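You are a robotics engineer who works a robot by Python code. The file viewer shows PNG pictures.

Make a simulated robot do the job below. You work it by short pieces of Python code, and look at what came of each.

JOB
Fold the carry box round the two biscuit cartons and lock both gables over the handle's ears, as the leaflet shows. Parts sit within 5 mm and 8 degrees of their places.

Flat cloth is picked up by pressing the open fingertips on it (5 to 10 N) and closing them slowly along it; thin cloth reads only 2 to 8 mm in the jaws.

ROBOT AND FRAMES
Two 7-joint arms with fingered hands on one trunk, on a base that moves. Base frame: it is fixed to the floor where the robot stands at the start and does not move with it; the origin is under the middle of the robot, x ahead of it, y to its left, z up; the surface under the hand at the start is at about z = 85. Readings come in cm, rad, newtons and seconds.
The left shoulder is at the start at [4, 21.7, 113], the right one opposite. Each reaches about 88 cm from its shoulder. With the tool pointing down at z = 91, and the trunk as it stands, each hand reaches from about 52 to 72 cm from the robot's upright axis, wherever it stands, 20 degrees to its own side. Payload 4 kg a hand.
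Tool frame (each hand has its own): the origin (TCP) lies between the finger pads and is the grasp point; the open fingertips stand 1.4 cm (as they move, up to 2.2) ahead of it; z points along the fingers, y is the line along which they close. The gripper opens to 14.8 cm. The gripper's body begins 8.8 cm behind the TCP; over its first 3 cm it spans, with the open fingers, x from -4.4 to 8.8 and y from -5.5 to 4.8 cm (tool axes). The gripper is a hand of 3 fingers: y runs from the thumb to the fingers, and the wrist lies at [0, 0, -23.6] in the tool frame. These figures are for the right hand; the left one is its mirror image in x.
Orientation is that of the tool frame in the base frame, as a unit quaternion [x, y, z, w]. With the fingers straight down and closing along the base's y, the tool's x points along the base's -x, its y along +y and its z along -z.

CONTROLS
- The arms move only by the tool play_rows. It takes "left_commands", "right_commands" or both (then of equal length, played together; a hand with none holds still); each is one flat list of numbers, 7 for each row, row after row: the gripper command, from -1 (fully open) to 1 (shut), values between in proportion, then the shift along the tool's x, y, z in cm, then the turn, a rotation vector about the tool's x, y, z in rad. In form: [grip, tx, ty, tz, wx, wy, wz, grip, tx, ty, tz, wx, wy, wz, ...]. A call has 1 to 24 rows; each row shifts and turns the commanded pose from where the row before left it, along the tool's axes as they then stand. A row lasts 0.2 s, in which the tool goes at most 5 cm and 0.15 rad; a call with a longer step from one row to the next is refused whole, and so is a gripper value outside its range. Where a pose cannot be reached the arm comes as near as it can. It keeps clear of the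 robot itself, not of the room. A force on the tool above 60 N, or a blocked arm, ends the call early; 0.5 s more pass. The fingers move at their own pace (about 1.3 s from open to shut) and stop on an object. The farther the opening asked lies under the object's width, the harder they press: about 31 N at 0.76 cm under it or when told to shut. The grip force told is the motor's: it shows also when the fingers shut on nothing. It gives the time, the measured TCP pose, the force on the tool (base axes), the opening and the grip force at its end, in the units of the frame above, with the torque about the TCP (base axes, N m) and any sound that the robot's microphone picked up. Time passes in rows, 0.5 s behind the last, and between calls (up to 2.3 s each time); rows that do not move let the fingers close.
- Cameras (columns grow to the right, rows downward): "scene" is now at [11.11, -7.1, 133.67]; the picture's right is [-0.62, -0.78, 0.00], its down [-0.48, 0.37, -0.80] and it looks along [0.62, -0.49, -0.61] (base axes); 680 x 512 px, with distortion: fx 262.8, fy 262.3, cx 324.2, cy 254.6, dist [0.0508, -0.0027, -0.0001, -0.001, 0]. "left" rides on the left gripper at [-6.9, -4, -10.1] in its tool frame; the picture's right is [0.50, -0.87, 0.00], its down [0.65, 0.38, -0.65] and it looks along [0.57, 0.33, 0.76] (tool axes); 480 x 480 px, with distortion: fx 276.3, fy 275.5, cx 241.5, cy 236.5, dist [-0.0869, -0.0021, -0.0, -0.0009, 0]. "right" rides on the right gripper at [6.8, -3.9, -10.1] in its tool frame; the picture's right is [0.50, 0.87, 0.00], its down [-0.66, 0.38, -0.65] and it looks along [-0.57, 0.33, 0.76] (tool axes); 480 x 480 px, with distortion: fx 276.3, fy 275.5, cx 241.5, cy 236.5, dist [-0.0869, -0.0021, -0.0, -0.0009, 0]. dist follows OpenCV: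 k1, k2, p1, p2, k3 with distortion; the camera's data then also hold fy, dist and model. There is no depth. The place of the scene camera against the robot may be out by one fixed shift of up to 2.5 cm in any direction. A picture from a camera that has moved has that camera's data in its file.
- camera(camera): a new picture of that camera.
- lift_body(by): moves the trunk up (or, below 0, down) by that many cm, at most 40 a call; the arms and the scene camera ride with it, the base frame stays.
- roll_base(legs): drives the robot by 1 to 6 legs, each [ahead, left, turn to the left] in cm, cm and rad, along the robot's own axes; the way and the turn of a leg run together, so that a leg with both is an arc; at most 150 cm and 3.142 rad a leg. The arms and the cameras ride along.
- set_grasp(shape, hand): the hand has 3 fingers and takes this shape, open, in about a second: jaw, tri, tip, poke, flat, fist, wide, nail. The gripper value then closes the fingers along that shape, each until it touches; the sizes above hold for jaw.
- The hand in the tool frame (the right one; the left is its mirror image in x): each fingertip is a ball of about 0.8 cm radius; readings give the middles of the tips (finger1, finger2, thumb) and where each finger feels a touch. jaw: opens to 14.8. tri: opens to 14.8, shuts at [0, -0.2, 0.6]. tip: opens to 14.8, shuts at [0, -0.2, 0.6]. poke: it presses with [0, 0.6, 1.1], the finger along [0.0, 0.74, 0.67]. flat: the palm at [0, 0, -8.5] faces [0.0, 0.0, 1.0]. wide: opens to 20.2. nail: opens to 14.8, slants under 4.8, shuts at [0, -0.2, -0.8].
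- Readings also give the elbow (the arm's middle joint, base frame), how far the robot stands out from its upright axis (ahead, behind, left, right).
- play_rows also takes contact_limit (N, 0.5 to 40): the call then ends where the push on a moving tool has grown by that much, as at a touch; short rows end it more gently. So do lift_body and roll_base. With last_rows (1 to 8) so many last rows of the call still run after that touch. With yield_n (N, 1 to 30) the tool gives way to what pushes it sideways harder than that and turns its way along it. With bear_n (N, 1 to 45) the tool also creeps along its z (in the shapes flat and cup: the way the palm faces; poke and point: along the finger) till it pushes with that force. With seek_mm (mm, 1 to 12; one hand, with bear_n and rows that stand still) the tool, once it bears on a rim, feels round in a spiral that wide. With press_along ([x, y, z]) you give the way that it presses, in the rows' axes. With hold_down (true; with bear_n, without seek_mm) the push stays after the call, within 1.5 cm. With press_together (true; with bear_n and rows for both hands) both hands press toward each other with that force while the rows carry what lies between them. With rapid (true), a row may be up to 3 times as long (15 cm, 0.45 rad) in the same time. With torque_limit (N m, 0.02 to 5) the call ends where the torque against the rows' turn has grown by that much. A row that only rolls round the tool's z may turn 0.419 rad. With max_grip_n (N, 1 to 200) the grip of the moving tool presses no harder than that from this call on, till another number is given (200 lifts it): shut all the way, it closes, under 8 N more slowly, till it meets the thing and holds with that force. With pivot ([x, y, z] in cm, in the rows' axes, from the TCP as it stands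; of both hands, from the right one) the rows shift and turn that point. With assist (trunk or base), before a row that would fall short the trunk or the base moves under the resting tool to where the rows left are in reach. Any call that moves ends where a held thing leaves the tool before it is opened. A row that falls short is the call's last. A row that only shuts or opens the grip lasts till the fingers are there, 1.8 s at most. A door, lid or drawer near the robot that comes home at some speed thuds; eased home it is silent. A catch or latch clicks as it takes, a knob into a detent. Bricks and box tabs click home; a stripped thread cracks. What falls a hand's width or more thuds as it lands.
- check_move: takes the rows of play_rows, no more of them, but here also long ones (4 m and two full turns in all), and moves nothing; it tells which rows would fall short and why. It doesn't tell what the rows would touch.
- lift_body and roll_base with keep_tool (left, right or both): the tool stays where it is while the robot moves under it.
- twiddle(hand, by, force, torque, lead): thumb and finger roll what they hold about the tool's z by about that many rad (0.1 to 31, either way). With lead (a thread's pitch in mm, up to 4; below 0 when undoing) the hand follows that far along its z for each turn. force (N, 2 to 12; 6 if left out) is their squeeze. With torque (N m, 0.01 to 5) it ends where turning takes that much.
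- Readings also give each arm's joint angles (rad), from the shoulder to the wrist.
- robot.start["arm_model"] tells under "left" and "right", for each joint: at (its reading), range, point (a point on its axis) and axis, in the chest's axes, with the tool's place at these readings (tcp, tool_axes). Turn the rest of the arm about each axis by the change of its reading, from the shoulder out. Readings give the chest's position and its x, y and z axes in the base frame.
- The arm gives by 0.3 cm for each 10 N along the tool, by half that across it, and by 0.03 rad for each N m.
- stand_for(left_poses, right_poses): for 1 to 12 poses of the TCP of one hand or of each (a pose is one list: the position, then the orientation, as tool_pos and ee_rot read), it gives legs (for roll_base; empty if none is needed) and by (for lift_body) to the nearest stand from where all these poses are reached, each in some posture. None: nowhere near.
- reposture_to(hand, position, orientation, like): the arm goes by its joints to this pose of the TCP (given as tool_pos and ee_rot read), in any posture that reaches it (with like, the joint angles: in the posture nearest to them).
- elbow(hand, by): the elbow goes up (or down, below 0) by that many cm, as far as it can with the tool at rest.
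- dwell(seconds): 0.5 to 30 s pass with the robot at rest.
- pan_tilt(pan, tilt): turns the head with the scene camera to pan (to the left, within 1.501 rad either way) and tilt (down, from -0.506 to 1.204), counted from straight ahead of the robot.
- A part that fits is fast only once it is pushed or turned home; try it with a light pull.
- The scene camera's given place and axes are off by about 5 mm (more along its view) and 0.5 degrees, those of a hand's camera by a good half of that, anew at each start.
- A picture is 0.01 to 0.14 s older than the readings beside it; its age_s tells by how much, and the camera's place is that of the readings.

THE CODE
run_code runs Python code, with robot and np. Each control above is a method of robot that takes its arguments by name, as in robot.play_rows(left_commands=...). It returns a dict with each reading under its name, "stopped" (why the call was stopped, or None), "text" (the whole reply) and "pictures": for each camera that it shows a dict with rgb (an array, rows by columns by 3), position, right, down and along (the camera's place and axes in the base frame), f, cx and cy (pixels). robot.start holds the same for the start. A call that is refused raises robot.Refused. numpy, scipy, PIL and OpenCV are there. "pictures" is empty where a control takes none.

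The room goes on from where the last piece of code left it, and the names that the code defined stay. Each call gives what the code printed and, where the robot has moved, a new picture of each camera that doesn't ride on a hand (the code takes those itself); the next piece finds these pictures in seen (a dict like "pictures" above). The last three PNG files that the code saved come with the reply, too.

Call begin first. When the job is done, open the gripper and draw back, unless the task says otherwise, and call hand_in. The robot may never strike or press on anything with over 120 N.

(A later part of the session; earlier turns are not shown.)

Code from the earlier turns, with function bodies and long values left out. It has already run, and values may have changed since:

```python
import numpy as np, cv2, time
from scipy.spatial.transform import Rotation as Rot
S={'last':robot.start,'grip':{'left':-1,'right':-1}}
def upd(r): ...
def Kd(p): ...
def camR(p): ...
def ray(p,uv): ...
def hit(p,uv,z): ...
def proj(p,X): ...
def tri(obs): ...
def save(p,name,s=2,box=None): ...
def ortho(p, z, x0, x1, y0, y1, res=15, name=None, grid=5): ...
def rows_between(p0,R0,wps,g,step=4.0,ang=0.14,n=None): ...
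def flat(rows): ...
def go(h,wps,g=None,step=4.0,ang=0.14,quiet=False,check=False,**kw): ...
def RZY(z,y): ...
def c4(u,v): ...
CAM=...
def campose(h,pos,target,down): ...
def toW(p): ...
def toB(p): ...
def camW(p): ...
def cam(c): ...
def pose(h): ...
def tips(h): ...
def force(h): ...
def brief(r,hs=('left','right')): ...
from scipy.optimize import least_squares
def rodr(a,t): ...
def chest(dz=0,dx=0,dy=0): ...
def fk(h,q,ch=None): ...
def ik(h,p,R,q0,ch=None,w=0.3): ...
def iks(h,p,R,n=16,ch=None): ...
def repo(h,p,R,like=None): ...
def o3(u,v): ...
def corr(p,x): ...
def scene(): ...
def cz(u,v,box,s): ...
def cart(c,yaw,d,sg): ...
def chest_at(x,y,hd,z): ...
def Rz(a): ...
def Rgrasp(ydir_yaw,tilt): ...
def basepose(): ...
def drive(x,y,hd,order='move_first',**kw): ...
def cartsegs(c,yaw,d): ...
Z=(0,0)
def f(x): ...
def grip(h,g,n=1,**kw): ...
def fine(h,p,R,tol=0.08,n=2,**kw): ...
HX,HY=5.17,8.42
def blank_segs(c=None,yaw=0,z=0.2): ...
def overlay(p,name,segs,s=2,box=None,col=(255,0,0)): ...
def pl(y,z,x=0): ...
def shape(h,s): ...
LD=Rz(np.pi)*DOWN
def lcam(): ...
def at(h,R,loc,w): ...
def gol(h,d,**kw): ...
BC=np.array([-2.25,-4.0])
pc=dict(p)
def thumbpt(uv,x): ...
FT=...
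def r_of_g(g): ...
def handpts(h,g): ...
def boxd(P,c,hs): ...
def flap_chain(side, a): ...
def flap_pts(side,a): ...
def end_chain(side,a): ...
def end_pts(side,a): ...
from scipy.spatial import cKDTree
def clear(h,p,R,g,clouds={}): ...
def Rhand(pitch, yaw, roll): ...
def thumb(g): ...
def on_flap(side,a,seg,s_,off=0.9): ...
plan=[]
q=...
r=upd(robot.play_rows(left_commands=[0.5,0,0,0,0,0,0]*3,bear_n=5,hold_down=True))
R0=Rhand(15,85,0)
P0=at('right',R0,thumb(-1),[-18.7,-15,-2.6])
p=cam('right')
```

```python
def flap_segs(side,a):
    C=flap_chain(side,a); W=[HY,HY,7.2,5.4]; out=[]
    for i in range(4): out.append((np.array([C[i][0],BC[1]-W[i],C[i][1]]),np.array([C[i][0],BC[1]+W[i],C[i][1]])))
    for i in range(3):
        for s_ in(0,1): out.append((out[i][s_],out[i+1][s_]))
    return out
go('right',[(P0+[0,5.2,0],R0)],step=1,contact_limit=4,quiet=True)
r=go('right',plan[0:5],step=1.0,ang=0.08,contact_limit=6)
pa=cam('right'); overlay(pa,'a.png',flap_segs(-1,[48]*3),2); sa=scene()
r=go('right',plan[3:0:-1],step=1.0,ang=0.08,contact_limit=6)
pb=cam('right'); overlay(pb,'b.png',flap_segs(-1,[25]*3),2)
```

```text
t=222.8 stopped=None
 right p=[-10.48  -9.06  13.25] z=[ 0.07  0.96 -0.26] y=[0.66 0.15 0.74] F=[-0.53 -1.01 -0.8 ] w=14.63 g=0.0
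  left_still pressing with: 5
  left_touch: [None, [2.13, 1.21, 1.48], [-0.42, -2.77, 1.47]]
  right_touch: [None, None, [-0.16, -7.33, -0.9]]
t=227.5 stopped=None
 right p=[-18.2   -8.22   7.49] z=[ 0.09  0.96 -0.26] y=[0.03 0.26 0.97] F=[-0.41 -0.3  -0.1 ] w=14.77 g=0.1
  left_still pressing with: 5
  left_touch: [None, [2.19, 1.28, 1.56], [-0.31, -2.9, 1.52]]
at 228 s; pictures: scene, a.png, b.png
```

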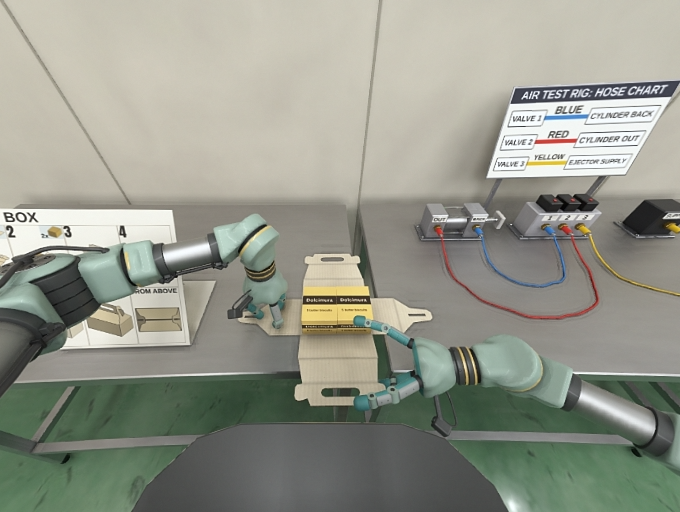

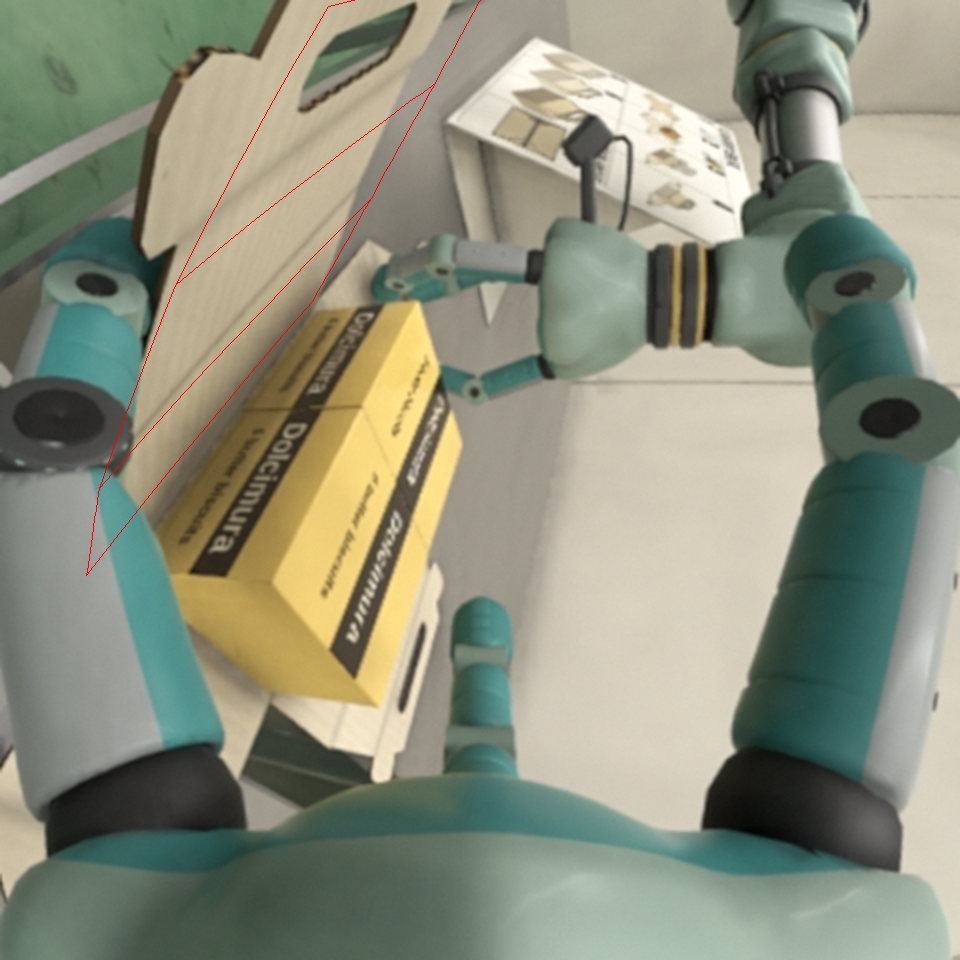

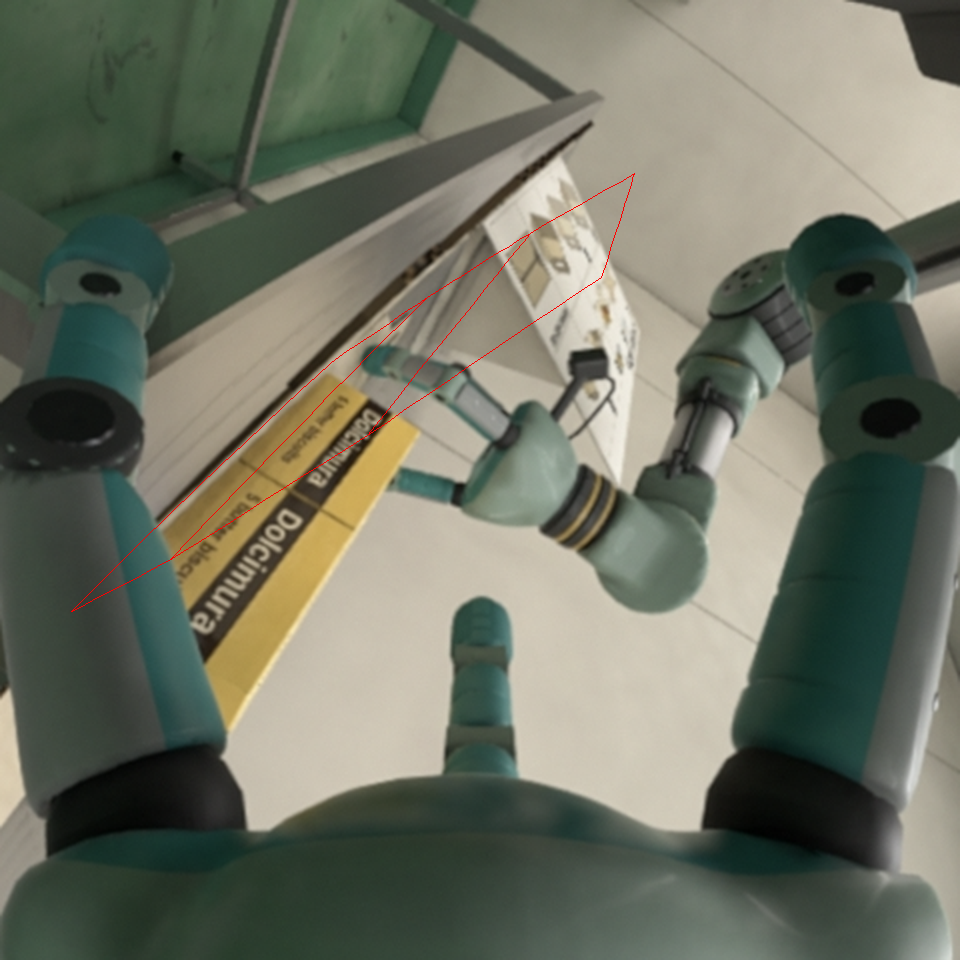

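```python
def fpt(side,a,seg,s_,y):
    xz=on_flap(side,a,seg,s_,0); return np.array([xz[0],BC[1]+y,xz[1]])
def fitflap(side,obs,a0,w=0.05):
    def f(a): return np.r_[np.concatenate([proj(p,fpt(side,a,*k))[0]-uv for p,k,uv in obs]),w*np.diff(a)]
    s=least_squares(f,np.array(a0,float)); print('angles',s.x,'res',np.abs(s.fun).max()); return s.x
fitflap(-1,[(pb,(2,4.47,5.4),cz(592,124,Z,2)),(pb,(1,5.95,-7.2),cz(290,384,Z,2))],[20]*3,0.3)
fitflap(-1,[(pa,(2,3.1,-6.0),cz(262,58,Z,2)),(pa,(1,5.95,-7.2),cz(178,246,Z,2)),(pa,(2,1.95,-3.5),cz(303,95,Z,2))],[45]*3,0.3)
r=go('right',plan[2:],step=1.0,ang=0.08,contact_limit=6)
pa=cam('right'); overlay(pa,'a.png',flap_segs(-1,[90]*3),2); save(scene(),'b.png',5,(220,220,460,420))
```

```text
angles [ 6.82 30.75 20.01] res 7.179650794651479
angles [46.51 46.47 45.6 ] res 13.990859915331441
t=235.8 stopped=None
 right p=[-1.56 -9.52 15.05] z=[ 0.08  0.96 -0.26] y=[0.87 0.06 0.48] F=[-0.74 -0.78  0.4 ] w=14.77 g=0.0
  left_still pressing with: 5
  left_touch: [None, [2.17, 1.36, 1.57], [-0.45, -2.83, 1.47]]
  right_touch: [None, None, [-0.3, -7.2, -1.08]]
at 236 s; pictures: scene, a.png, b.png
```

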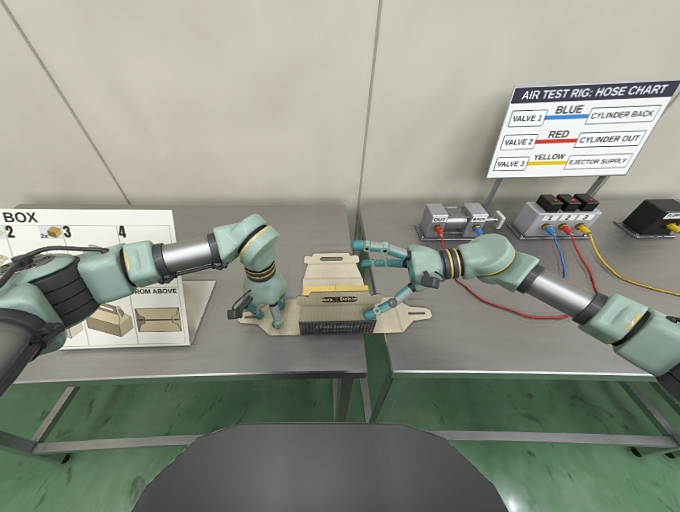

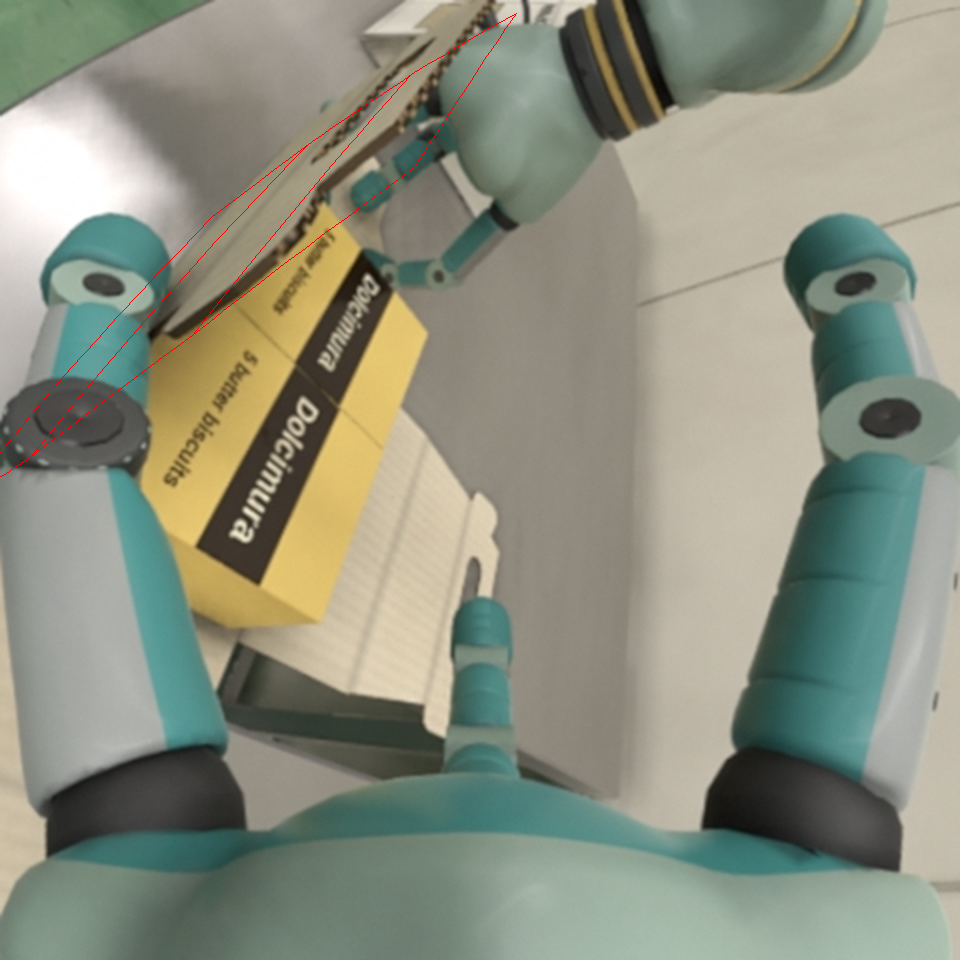

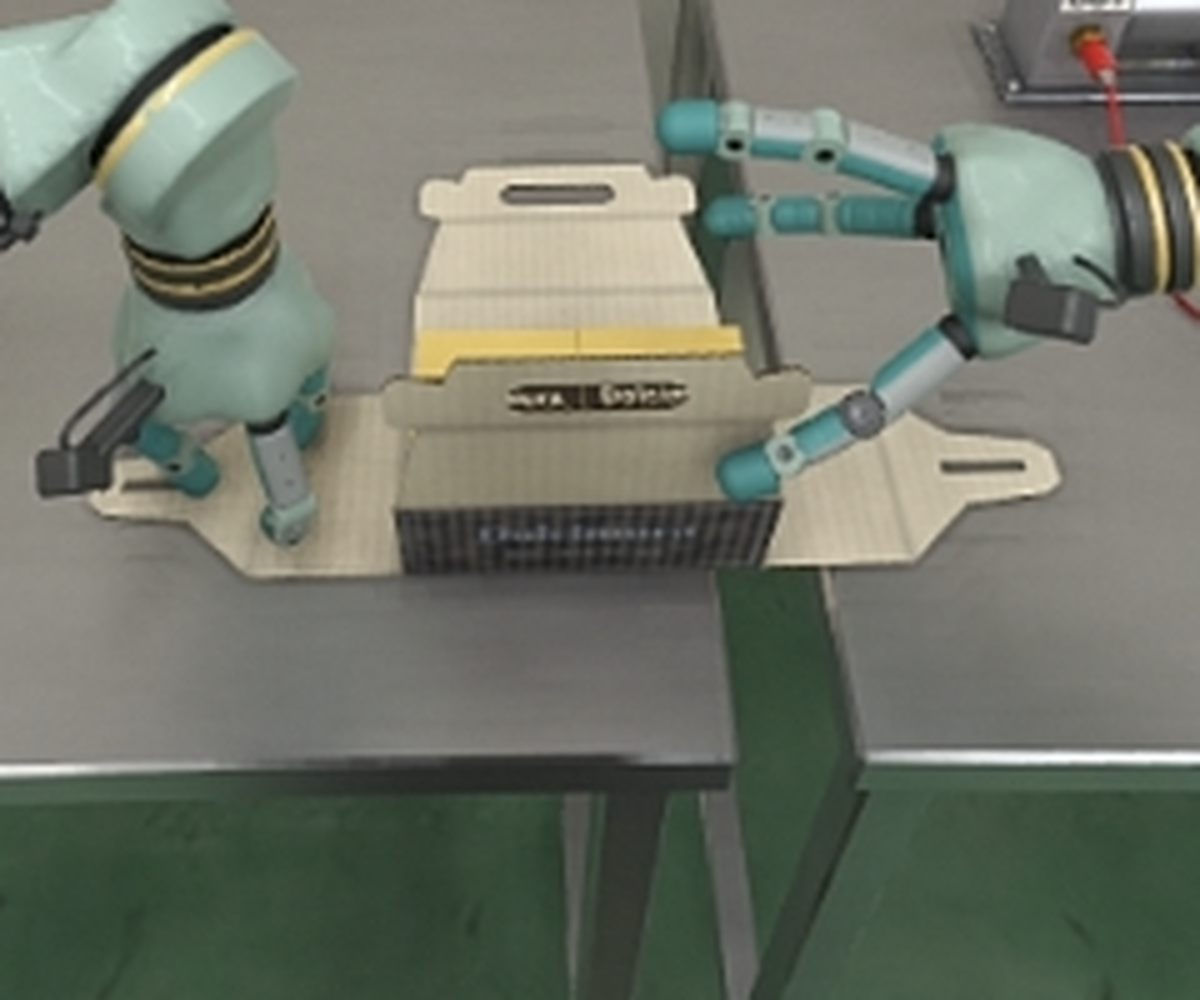

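```python
r=go('right',[plan[6],plan[5],plan[4],plan[3]],step=1.5,ang=0.1)
gol('right',[0,-6,0],quiet=True)
Rv=Rhand(55,90,0)
go('right',[([-3,-20,16],Rv)])
pa=cam('right'); overlay(pa,'a.png',flap_segs(-1,[55]*3)+blank_segs(),2.5); sa=scene(); save(sa,'b.png',5,(220,220,460,420))
ortho(sa,0.2,-20,24,-32,22,20,'o.png',grid=2)
```

```text
t=238.3 stopped=None
 right p=[-13.72  -8.49  12.23] z=[ 0.1   0.96 -0.25] y=[0.44 0.19 0.88] F=[0. 0. 0.] w=14.75 g=0.1
  left_still pressing with: 5
  left_touch: [None, [2.19, 1.29, 1.44], None]
t=241.2 stopped=None
 right p=[ -2.96 -19.95  15.81] z=[-0.    0.57 -0.82] y=[0.   0.82 0.57] F=[-0.48  0.33  0.2 ] w=14.75 g=0.1
  left_still pressing with: 5
  left_touch: [None, [2.16, 1.32, 1.49], [-0.21, -2.81, 1.54]]
at 241 s; pictures: scene, a.png, b.png, o.png
```

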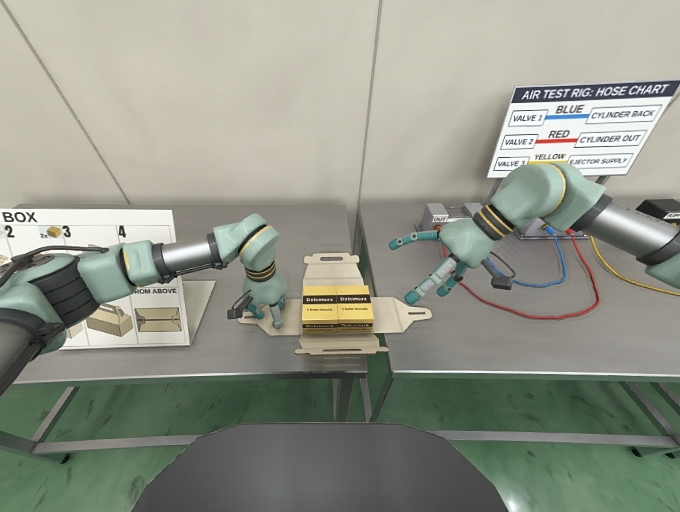

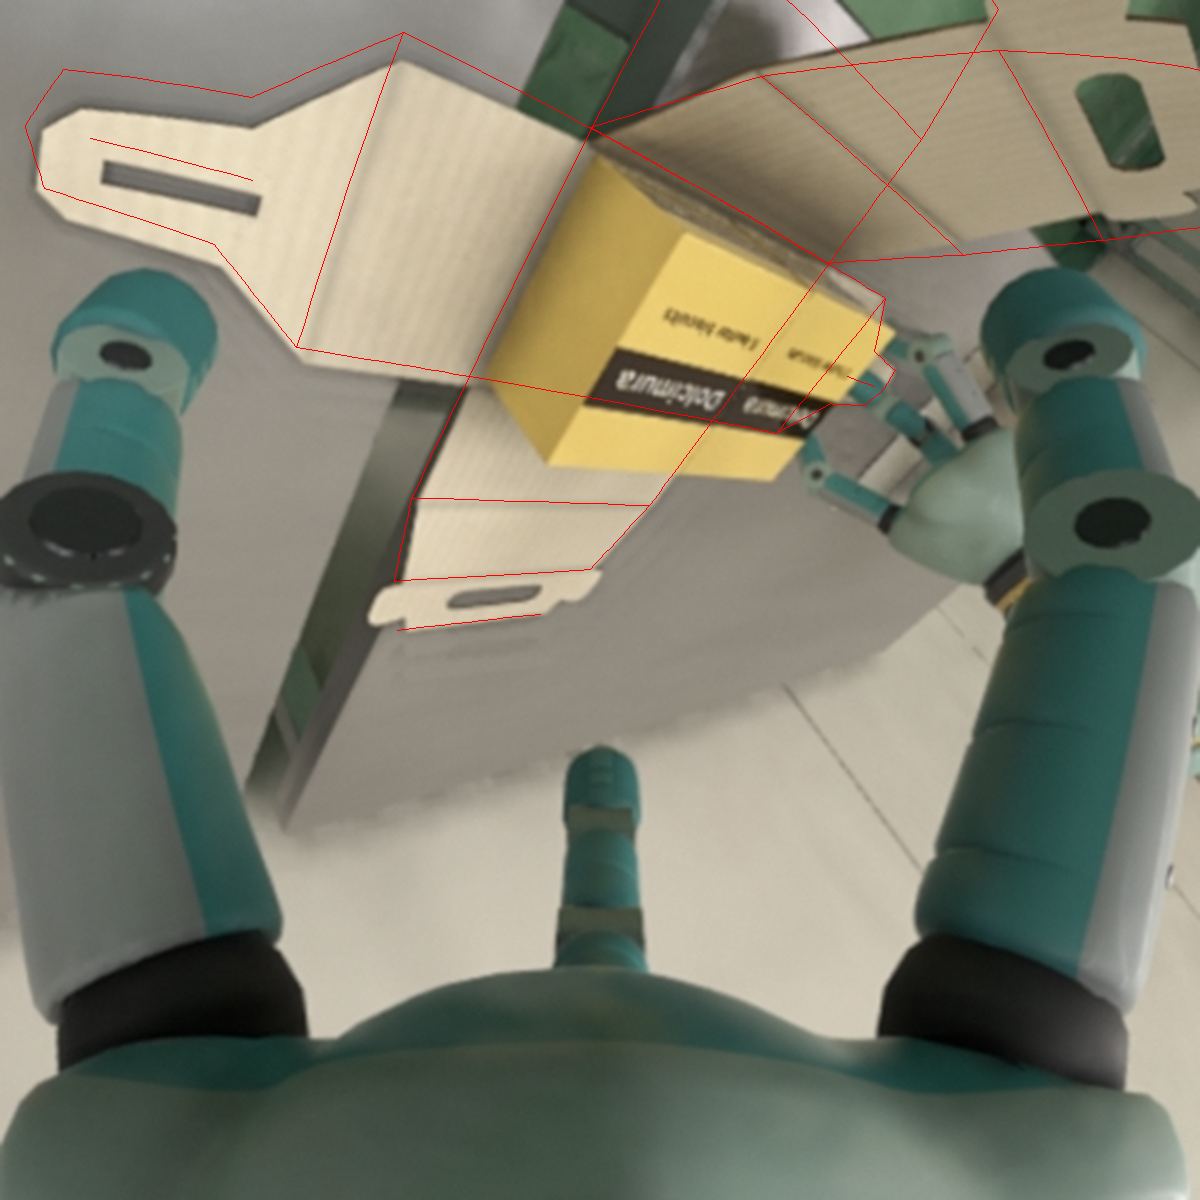

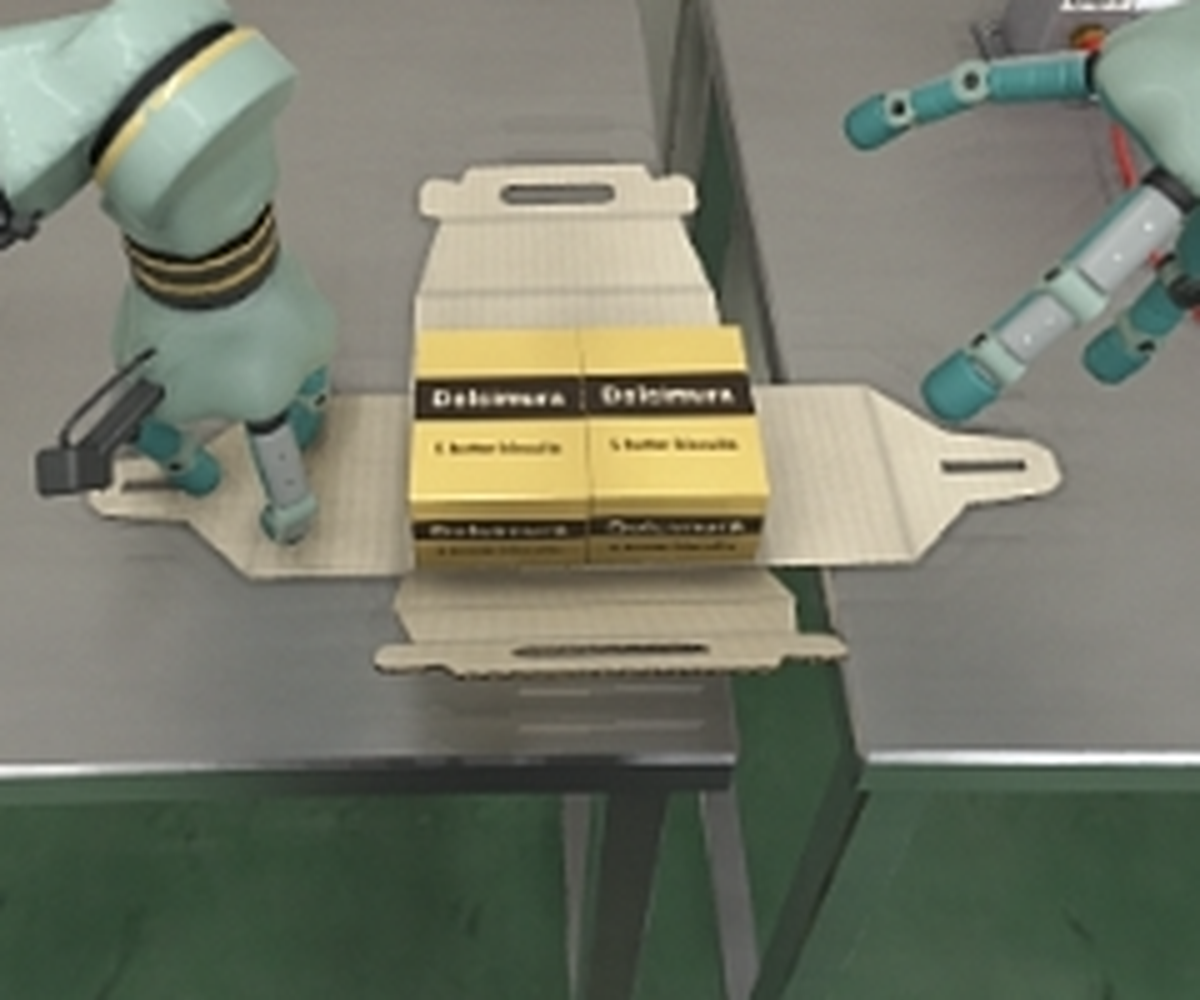

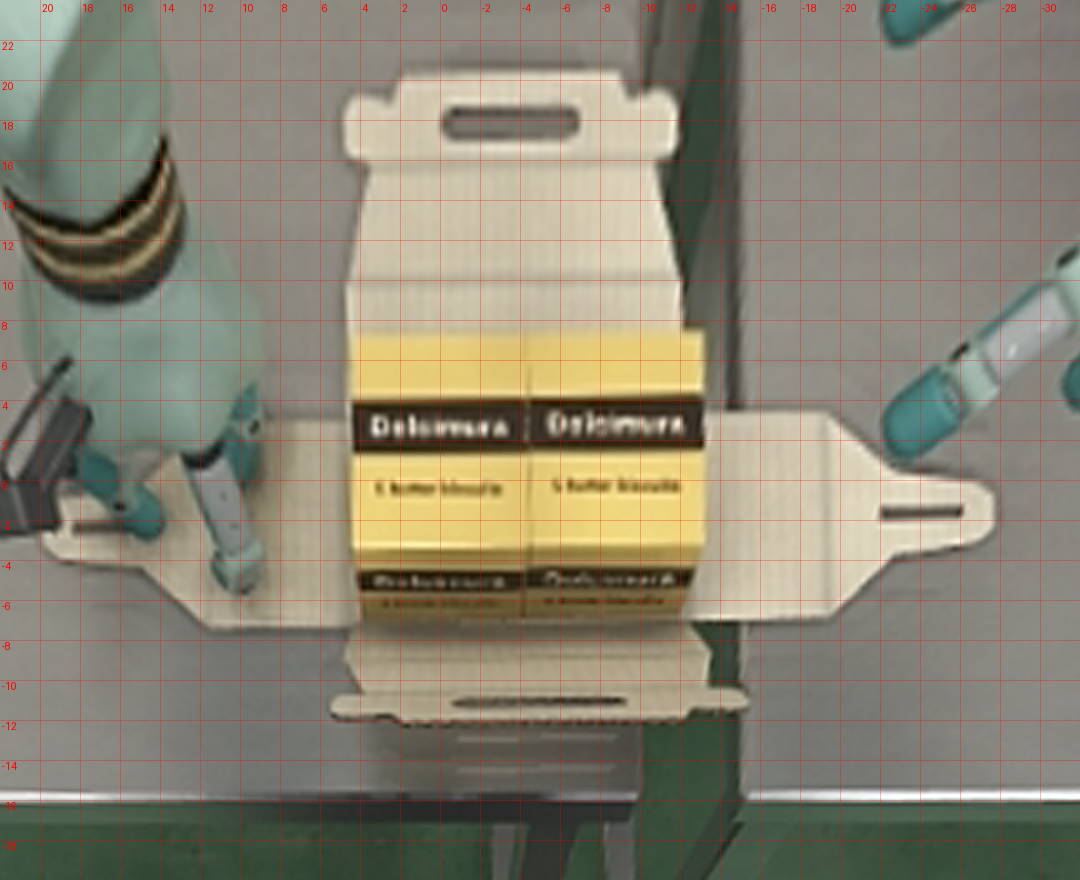

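```python
BC=np.array([-1.95,-3.9]); BY=0.019
def L2W(X):
    X=np.array(X,float); return Rz(BY).apply(X-[BC[0],BC[1],0])+[BC[0],BC[1],0]
def W2L(X):
    X=np.array(X,float); return Rz(-BY).apply(X-[BC[0],BC[1],0])
def segsW(S_): return [(L2W(a),L2W(b)) for a,b in S_]
RE=Rhand(29,88,0)
PE=at('right',RE,thumb(-1),[13.6,-15.0,2.0])
print(clear('right',PE,RE,-1))
go('right',[(PE+[0,0,6],RE)],step=3,quiet=True); fine('right',PE,RE,step=2); print(tips('right'))
pa=cam('right'); overlay(pa,'a.png',segsW(blank_segs())+[(np.array([-15,y,0.]),np.array([30,y,0.])) for y in(-10.1,-15.1)],2.5)
ortho(pa,0.1,2,24,-20,0,40,'o.png',grid=1)
```

```text
| T2 th2 1.2
[[  6.6   -8.97  12.78]
 [ 20.82  -9.42  12.82]
 [ 13.54 -15.18   2.03]]
at 246 s; pictures: scene, a.png, o.png
```

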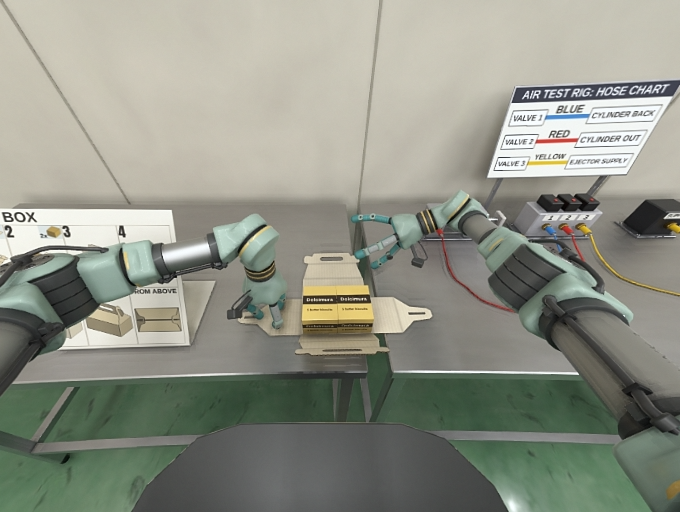

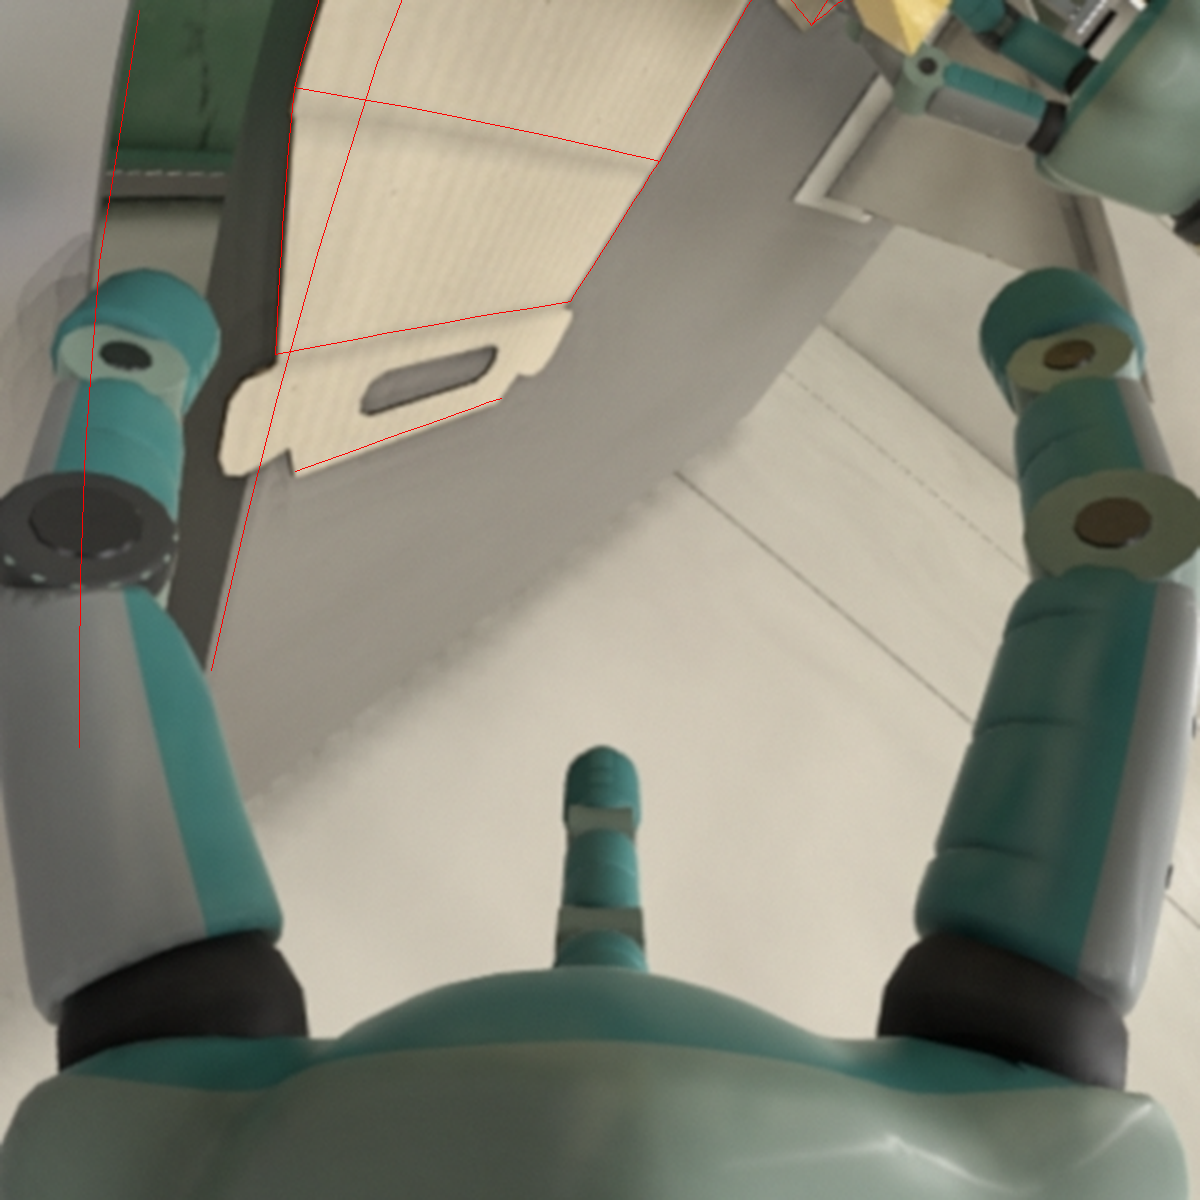

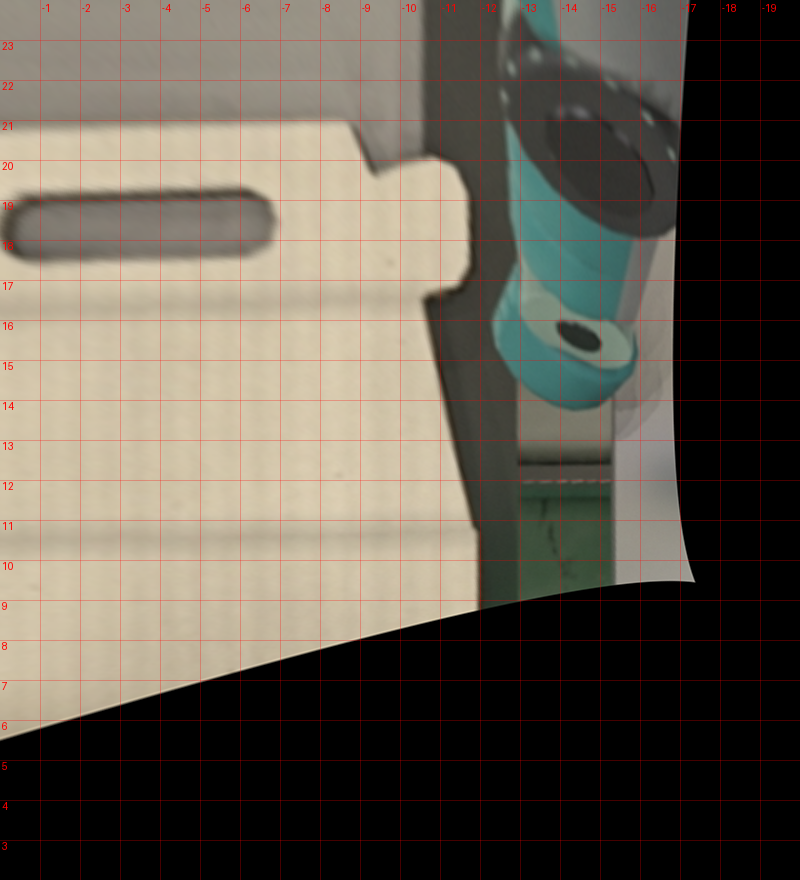

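```python
def th_(w,R=None): R=R or RE; return (at('right',R,thumb(-1),w),R)
for w in([13.3,-13.3,0],[13.3,-11.9,-1.5],[10.0,-11.9,-1.5],[10.0,-11.4,-1.5]):
    r=go('right',[th_(w)],step=0.6,contact_limit=3,quiet=True); print(tips('right')[2],r['stopped'],r.get('right_touch'),force('right'))
    if r['stopped']: break
else:
    r=go('right',[th_([10.0,-11.4,1.0])],step=0.5,contact_limit=4); print(tips('right')[2])
pa=cam('right'); save(pa,'a.png',2)
```

```text
[ 13.4  -13.1   -0.07] None None [ 1.23 -0.76 -0.6 ]
[ 13.4  -11.94  -1.53] None None [-0.61  0.38 -0.2 ]
[  9.63 -11.8   -1.49] None None [0.37 0.39 0.1 ]
[  9.84 -11.39  -1.29] None None [ 0.89 -0.03 -0.5 ]
t=253.9 stopped=None
 right p=[10.37 -8.06  8.38] z=[ 0.03  0.87 -0.48] y=[0.02 0.48 0.87] F=[ 0.7   0.87 -0.5 ] w=14.67 g=0.0
  left_still pressing with: 5
  left_touch: [None, [2.22, 1.46, 1.56], [-0.08, -2.84, 1.46]]
  right_touch: [None, None, [0.11, -7.48, -0.16]]
[ 10.27 -11.63   0.97]
at 254 s; pictures: scene, a.png
```

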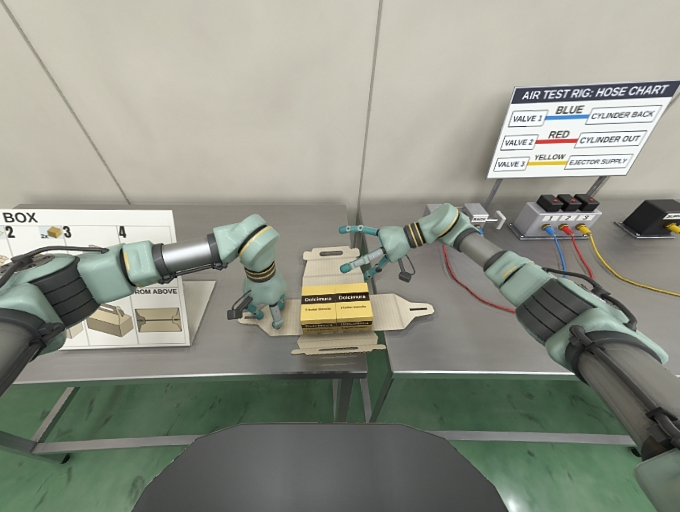

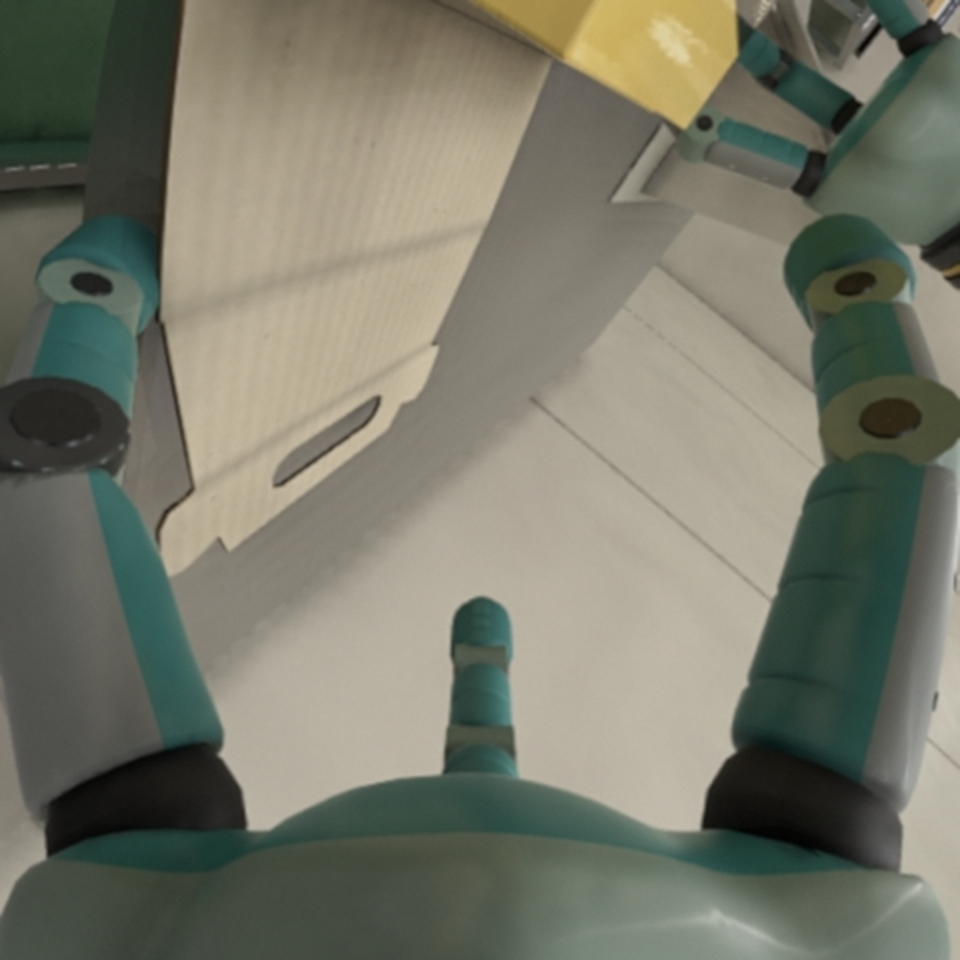

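```python
sa=scene(); save(sa,'b.png',6,(230,220,450,380))
p=cam('left'); save(p,'a.png',2)
```

```text
at 254 s; pictures: b.png, a.png
```

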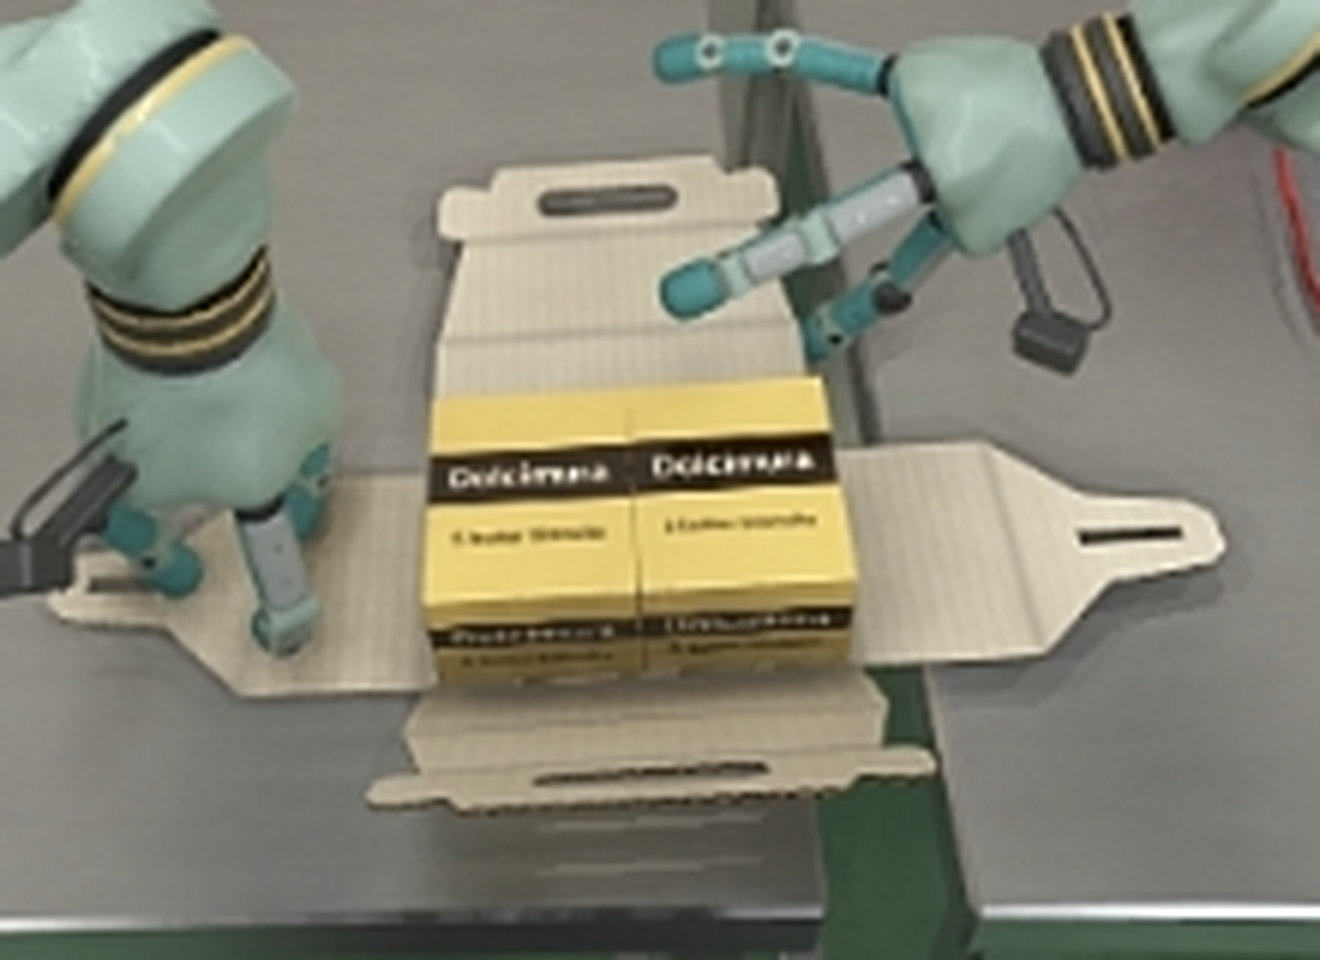

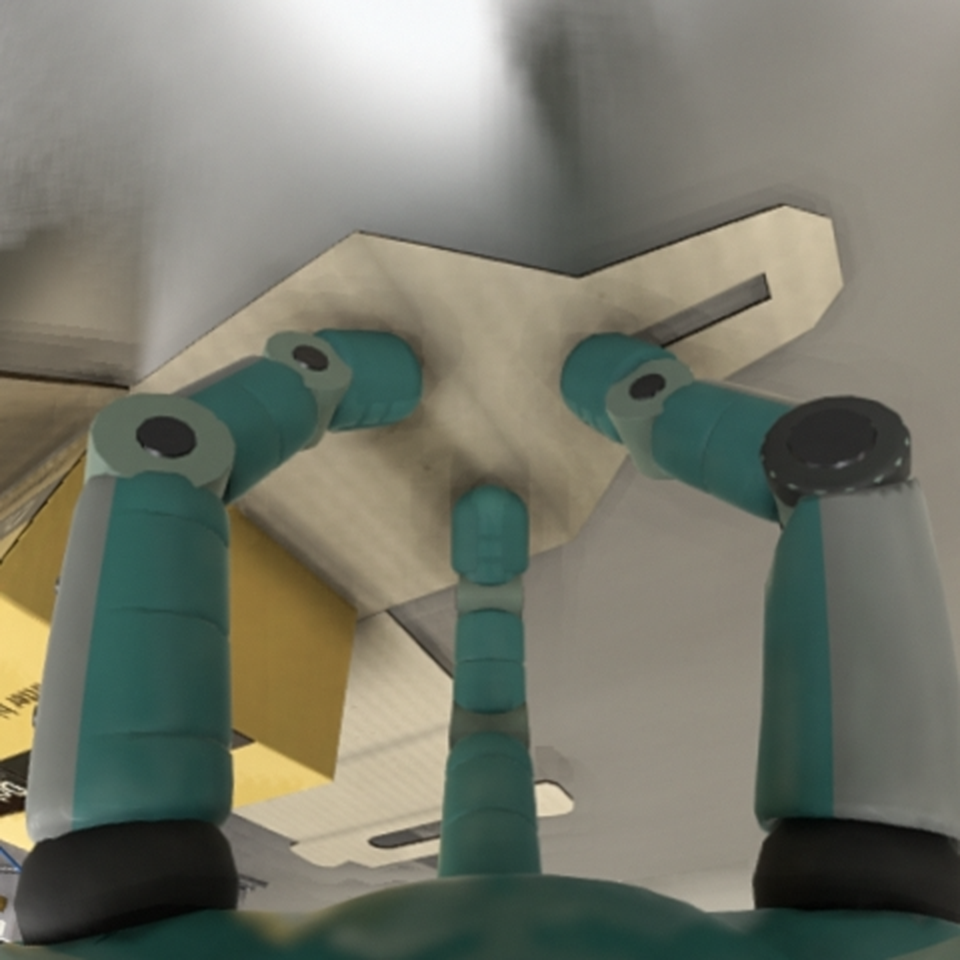

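```python
r=go('right',[th_([10.0,-11.5,-1.5])],step=0.5,contact_limit=4,quiet=True); print(tips('right')[2],r.get('right_touch'))
gol('left',[0,0.3,3],quiet=True)
RH=Rhand(48,-80,0)
PH=at('left',RH,thumb(0.8),[-3.3,0.5,6.6])
print(clear('left',PH,RH,0.8,{'near':L2W(flap_pts(-1,[55]*3)),'far':L2W(flap_pts(1,[92]*3))}))
go('left',[([-2.5,11,12],LD),(PH+[0,0,3],RH)],g=0.8,step=2.5,ang=0.12); print(S['last']['left_joint angles'],toW(S['last']['left_elbow']))
fine('left',PH+[0,0,0.8],RH)
r=gol('left',[0,0,-1.6],step=0.2,contact_limit=2.5); print(tips('left'))
sa=scene(); save(sa,'b.png',6,(230,220,450,380))
```

```text
[  9.82 -11.38  -1.39] None
 | cart f12 1.5 f22 1.5 th2 -0.0 | far f10 0.8
t=259.1 stopped=None
 left p=[-3.14 -0.31 11.23] z=[ 0.11 -0.66 -0.74] y=[ 0.13 -0.73  0.67] F=[-0.36  0.06  0.  ] w=1.52 g=0.0
[0.92, 0.525, -0.941, 1.897, -2.278, 1.489, 2.424] [-20.8   37.84  19.88]
t=262.1 stopped=stopped in row 7 (left hand): the force on the tool changed by as much as was asked; the commanded pose now lies on the row's line, as far along as the tool got
 left p=[-2.9  -0.24  8.07] z=[ 0.12 -0.66 -0.74] y=[ 0.13 -0.73  0.67] F=[-0.17  0.36  2.8 ] w=1.45 g=0.1
  left_touch: [None, None, [-0.06, -1.94, 1.26]]
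  stopped in row 7 (left hand): the force on the tool changed by as much as was asked; the commanded pose now lies on the row's line, as far along as the tool got
[[-4.01 -1.36  8.09]
 [-1.43 -1.    8.24]
 [-3.01  0.45  6.65]]
at 262 s; pictures: scene, b.png
```

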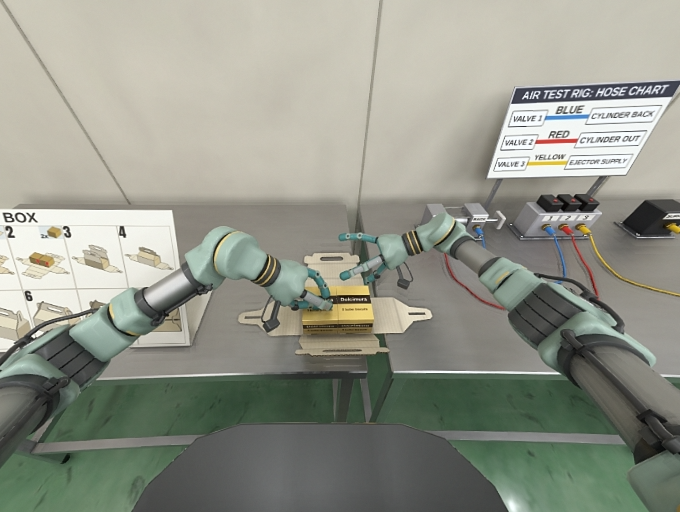

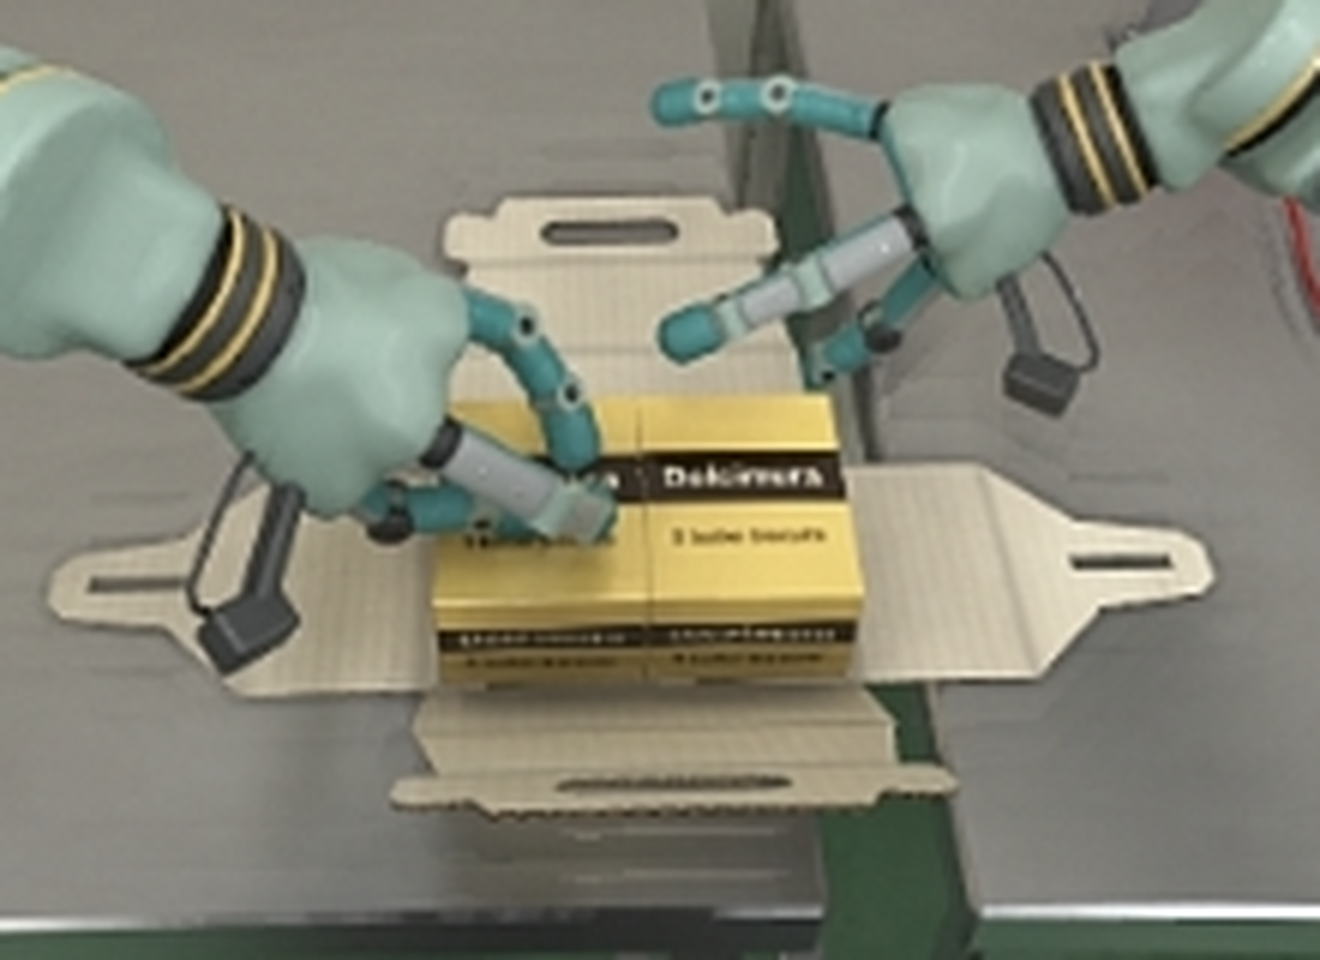

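```python
def hold(h,N,n=3):
    R=pose(h)[1]
    return upd(robot.play_rows(**{h+'_commands':[float(S['grip'][h]),0,0,0,0,0,0]*n},bear_n=N,hold_down=True,press_along=[float(x) for x in R.inv().apply([0,0,-1.])]))
r=hold('left',7); brief(r,('left',))
r=go('right',[th_([10.0,-11.35,-1.3]),th_([10.0,-11.35,1.0])],step=0.5,contact_limit=5); print(tips('right')[2])
pa=cam('right'); save(pa,'a.png',2); sa=scene(); save(sa,'b.png',6,(230,220,450,380))
```

```text
t=263.3 stopped=None
 left p=[-3.24 -0.22  8.03] z=[ 0.12 -0.66 -0.74] y=[ 0.13 -0.73  0.67] F=[-1.06  0.4   6.  ] w=1.44 g=0.0
  left_mean force: [0.77, -0.03, 4.46]
  left_still pressing with: 7
  left_touch: [None, None, [-0.06, -1.77, 1.22]]
  right_mean force: [0.13, 0.24, -0.47]
t=265.1 stopped=None
 right p=[10.16 -8.09  8.59] z=[ 0.03  0.88 -0.48] y=[0.02 0.48 0.88] F=[-0.09 -1.25 -2.3 ] w=14.75 g=0.1
  left_still pressing with: 7
  left_touch: [None, None, [0.0, -1.9, 1.23]]
  right_touch: [None, None, [0.22, -7.68, 0.03]]
[ 10.11 -11.62   1.03]
at 265 s; pictures: scene, a.png, b.png
```

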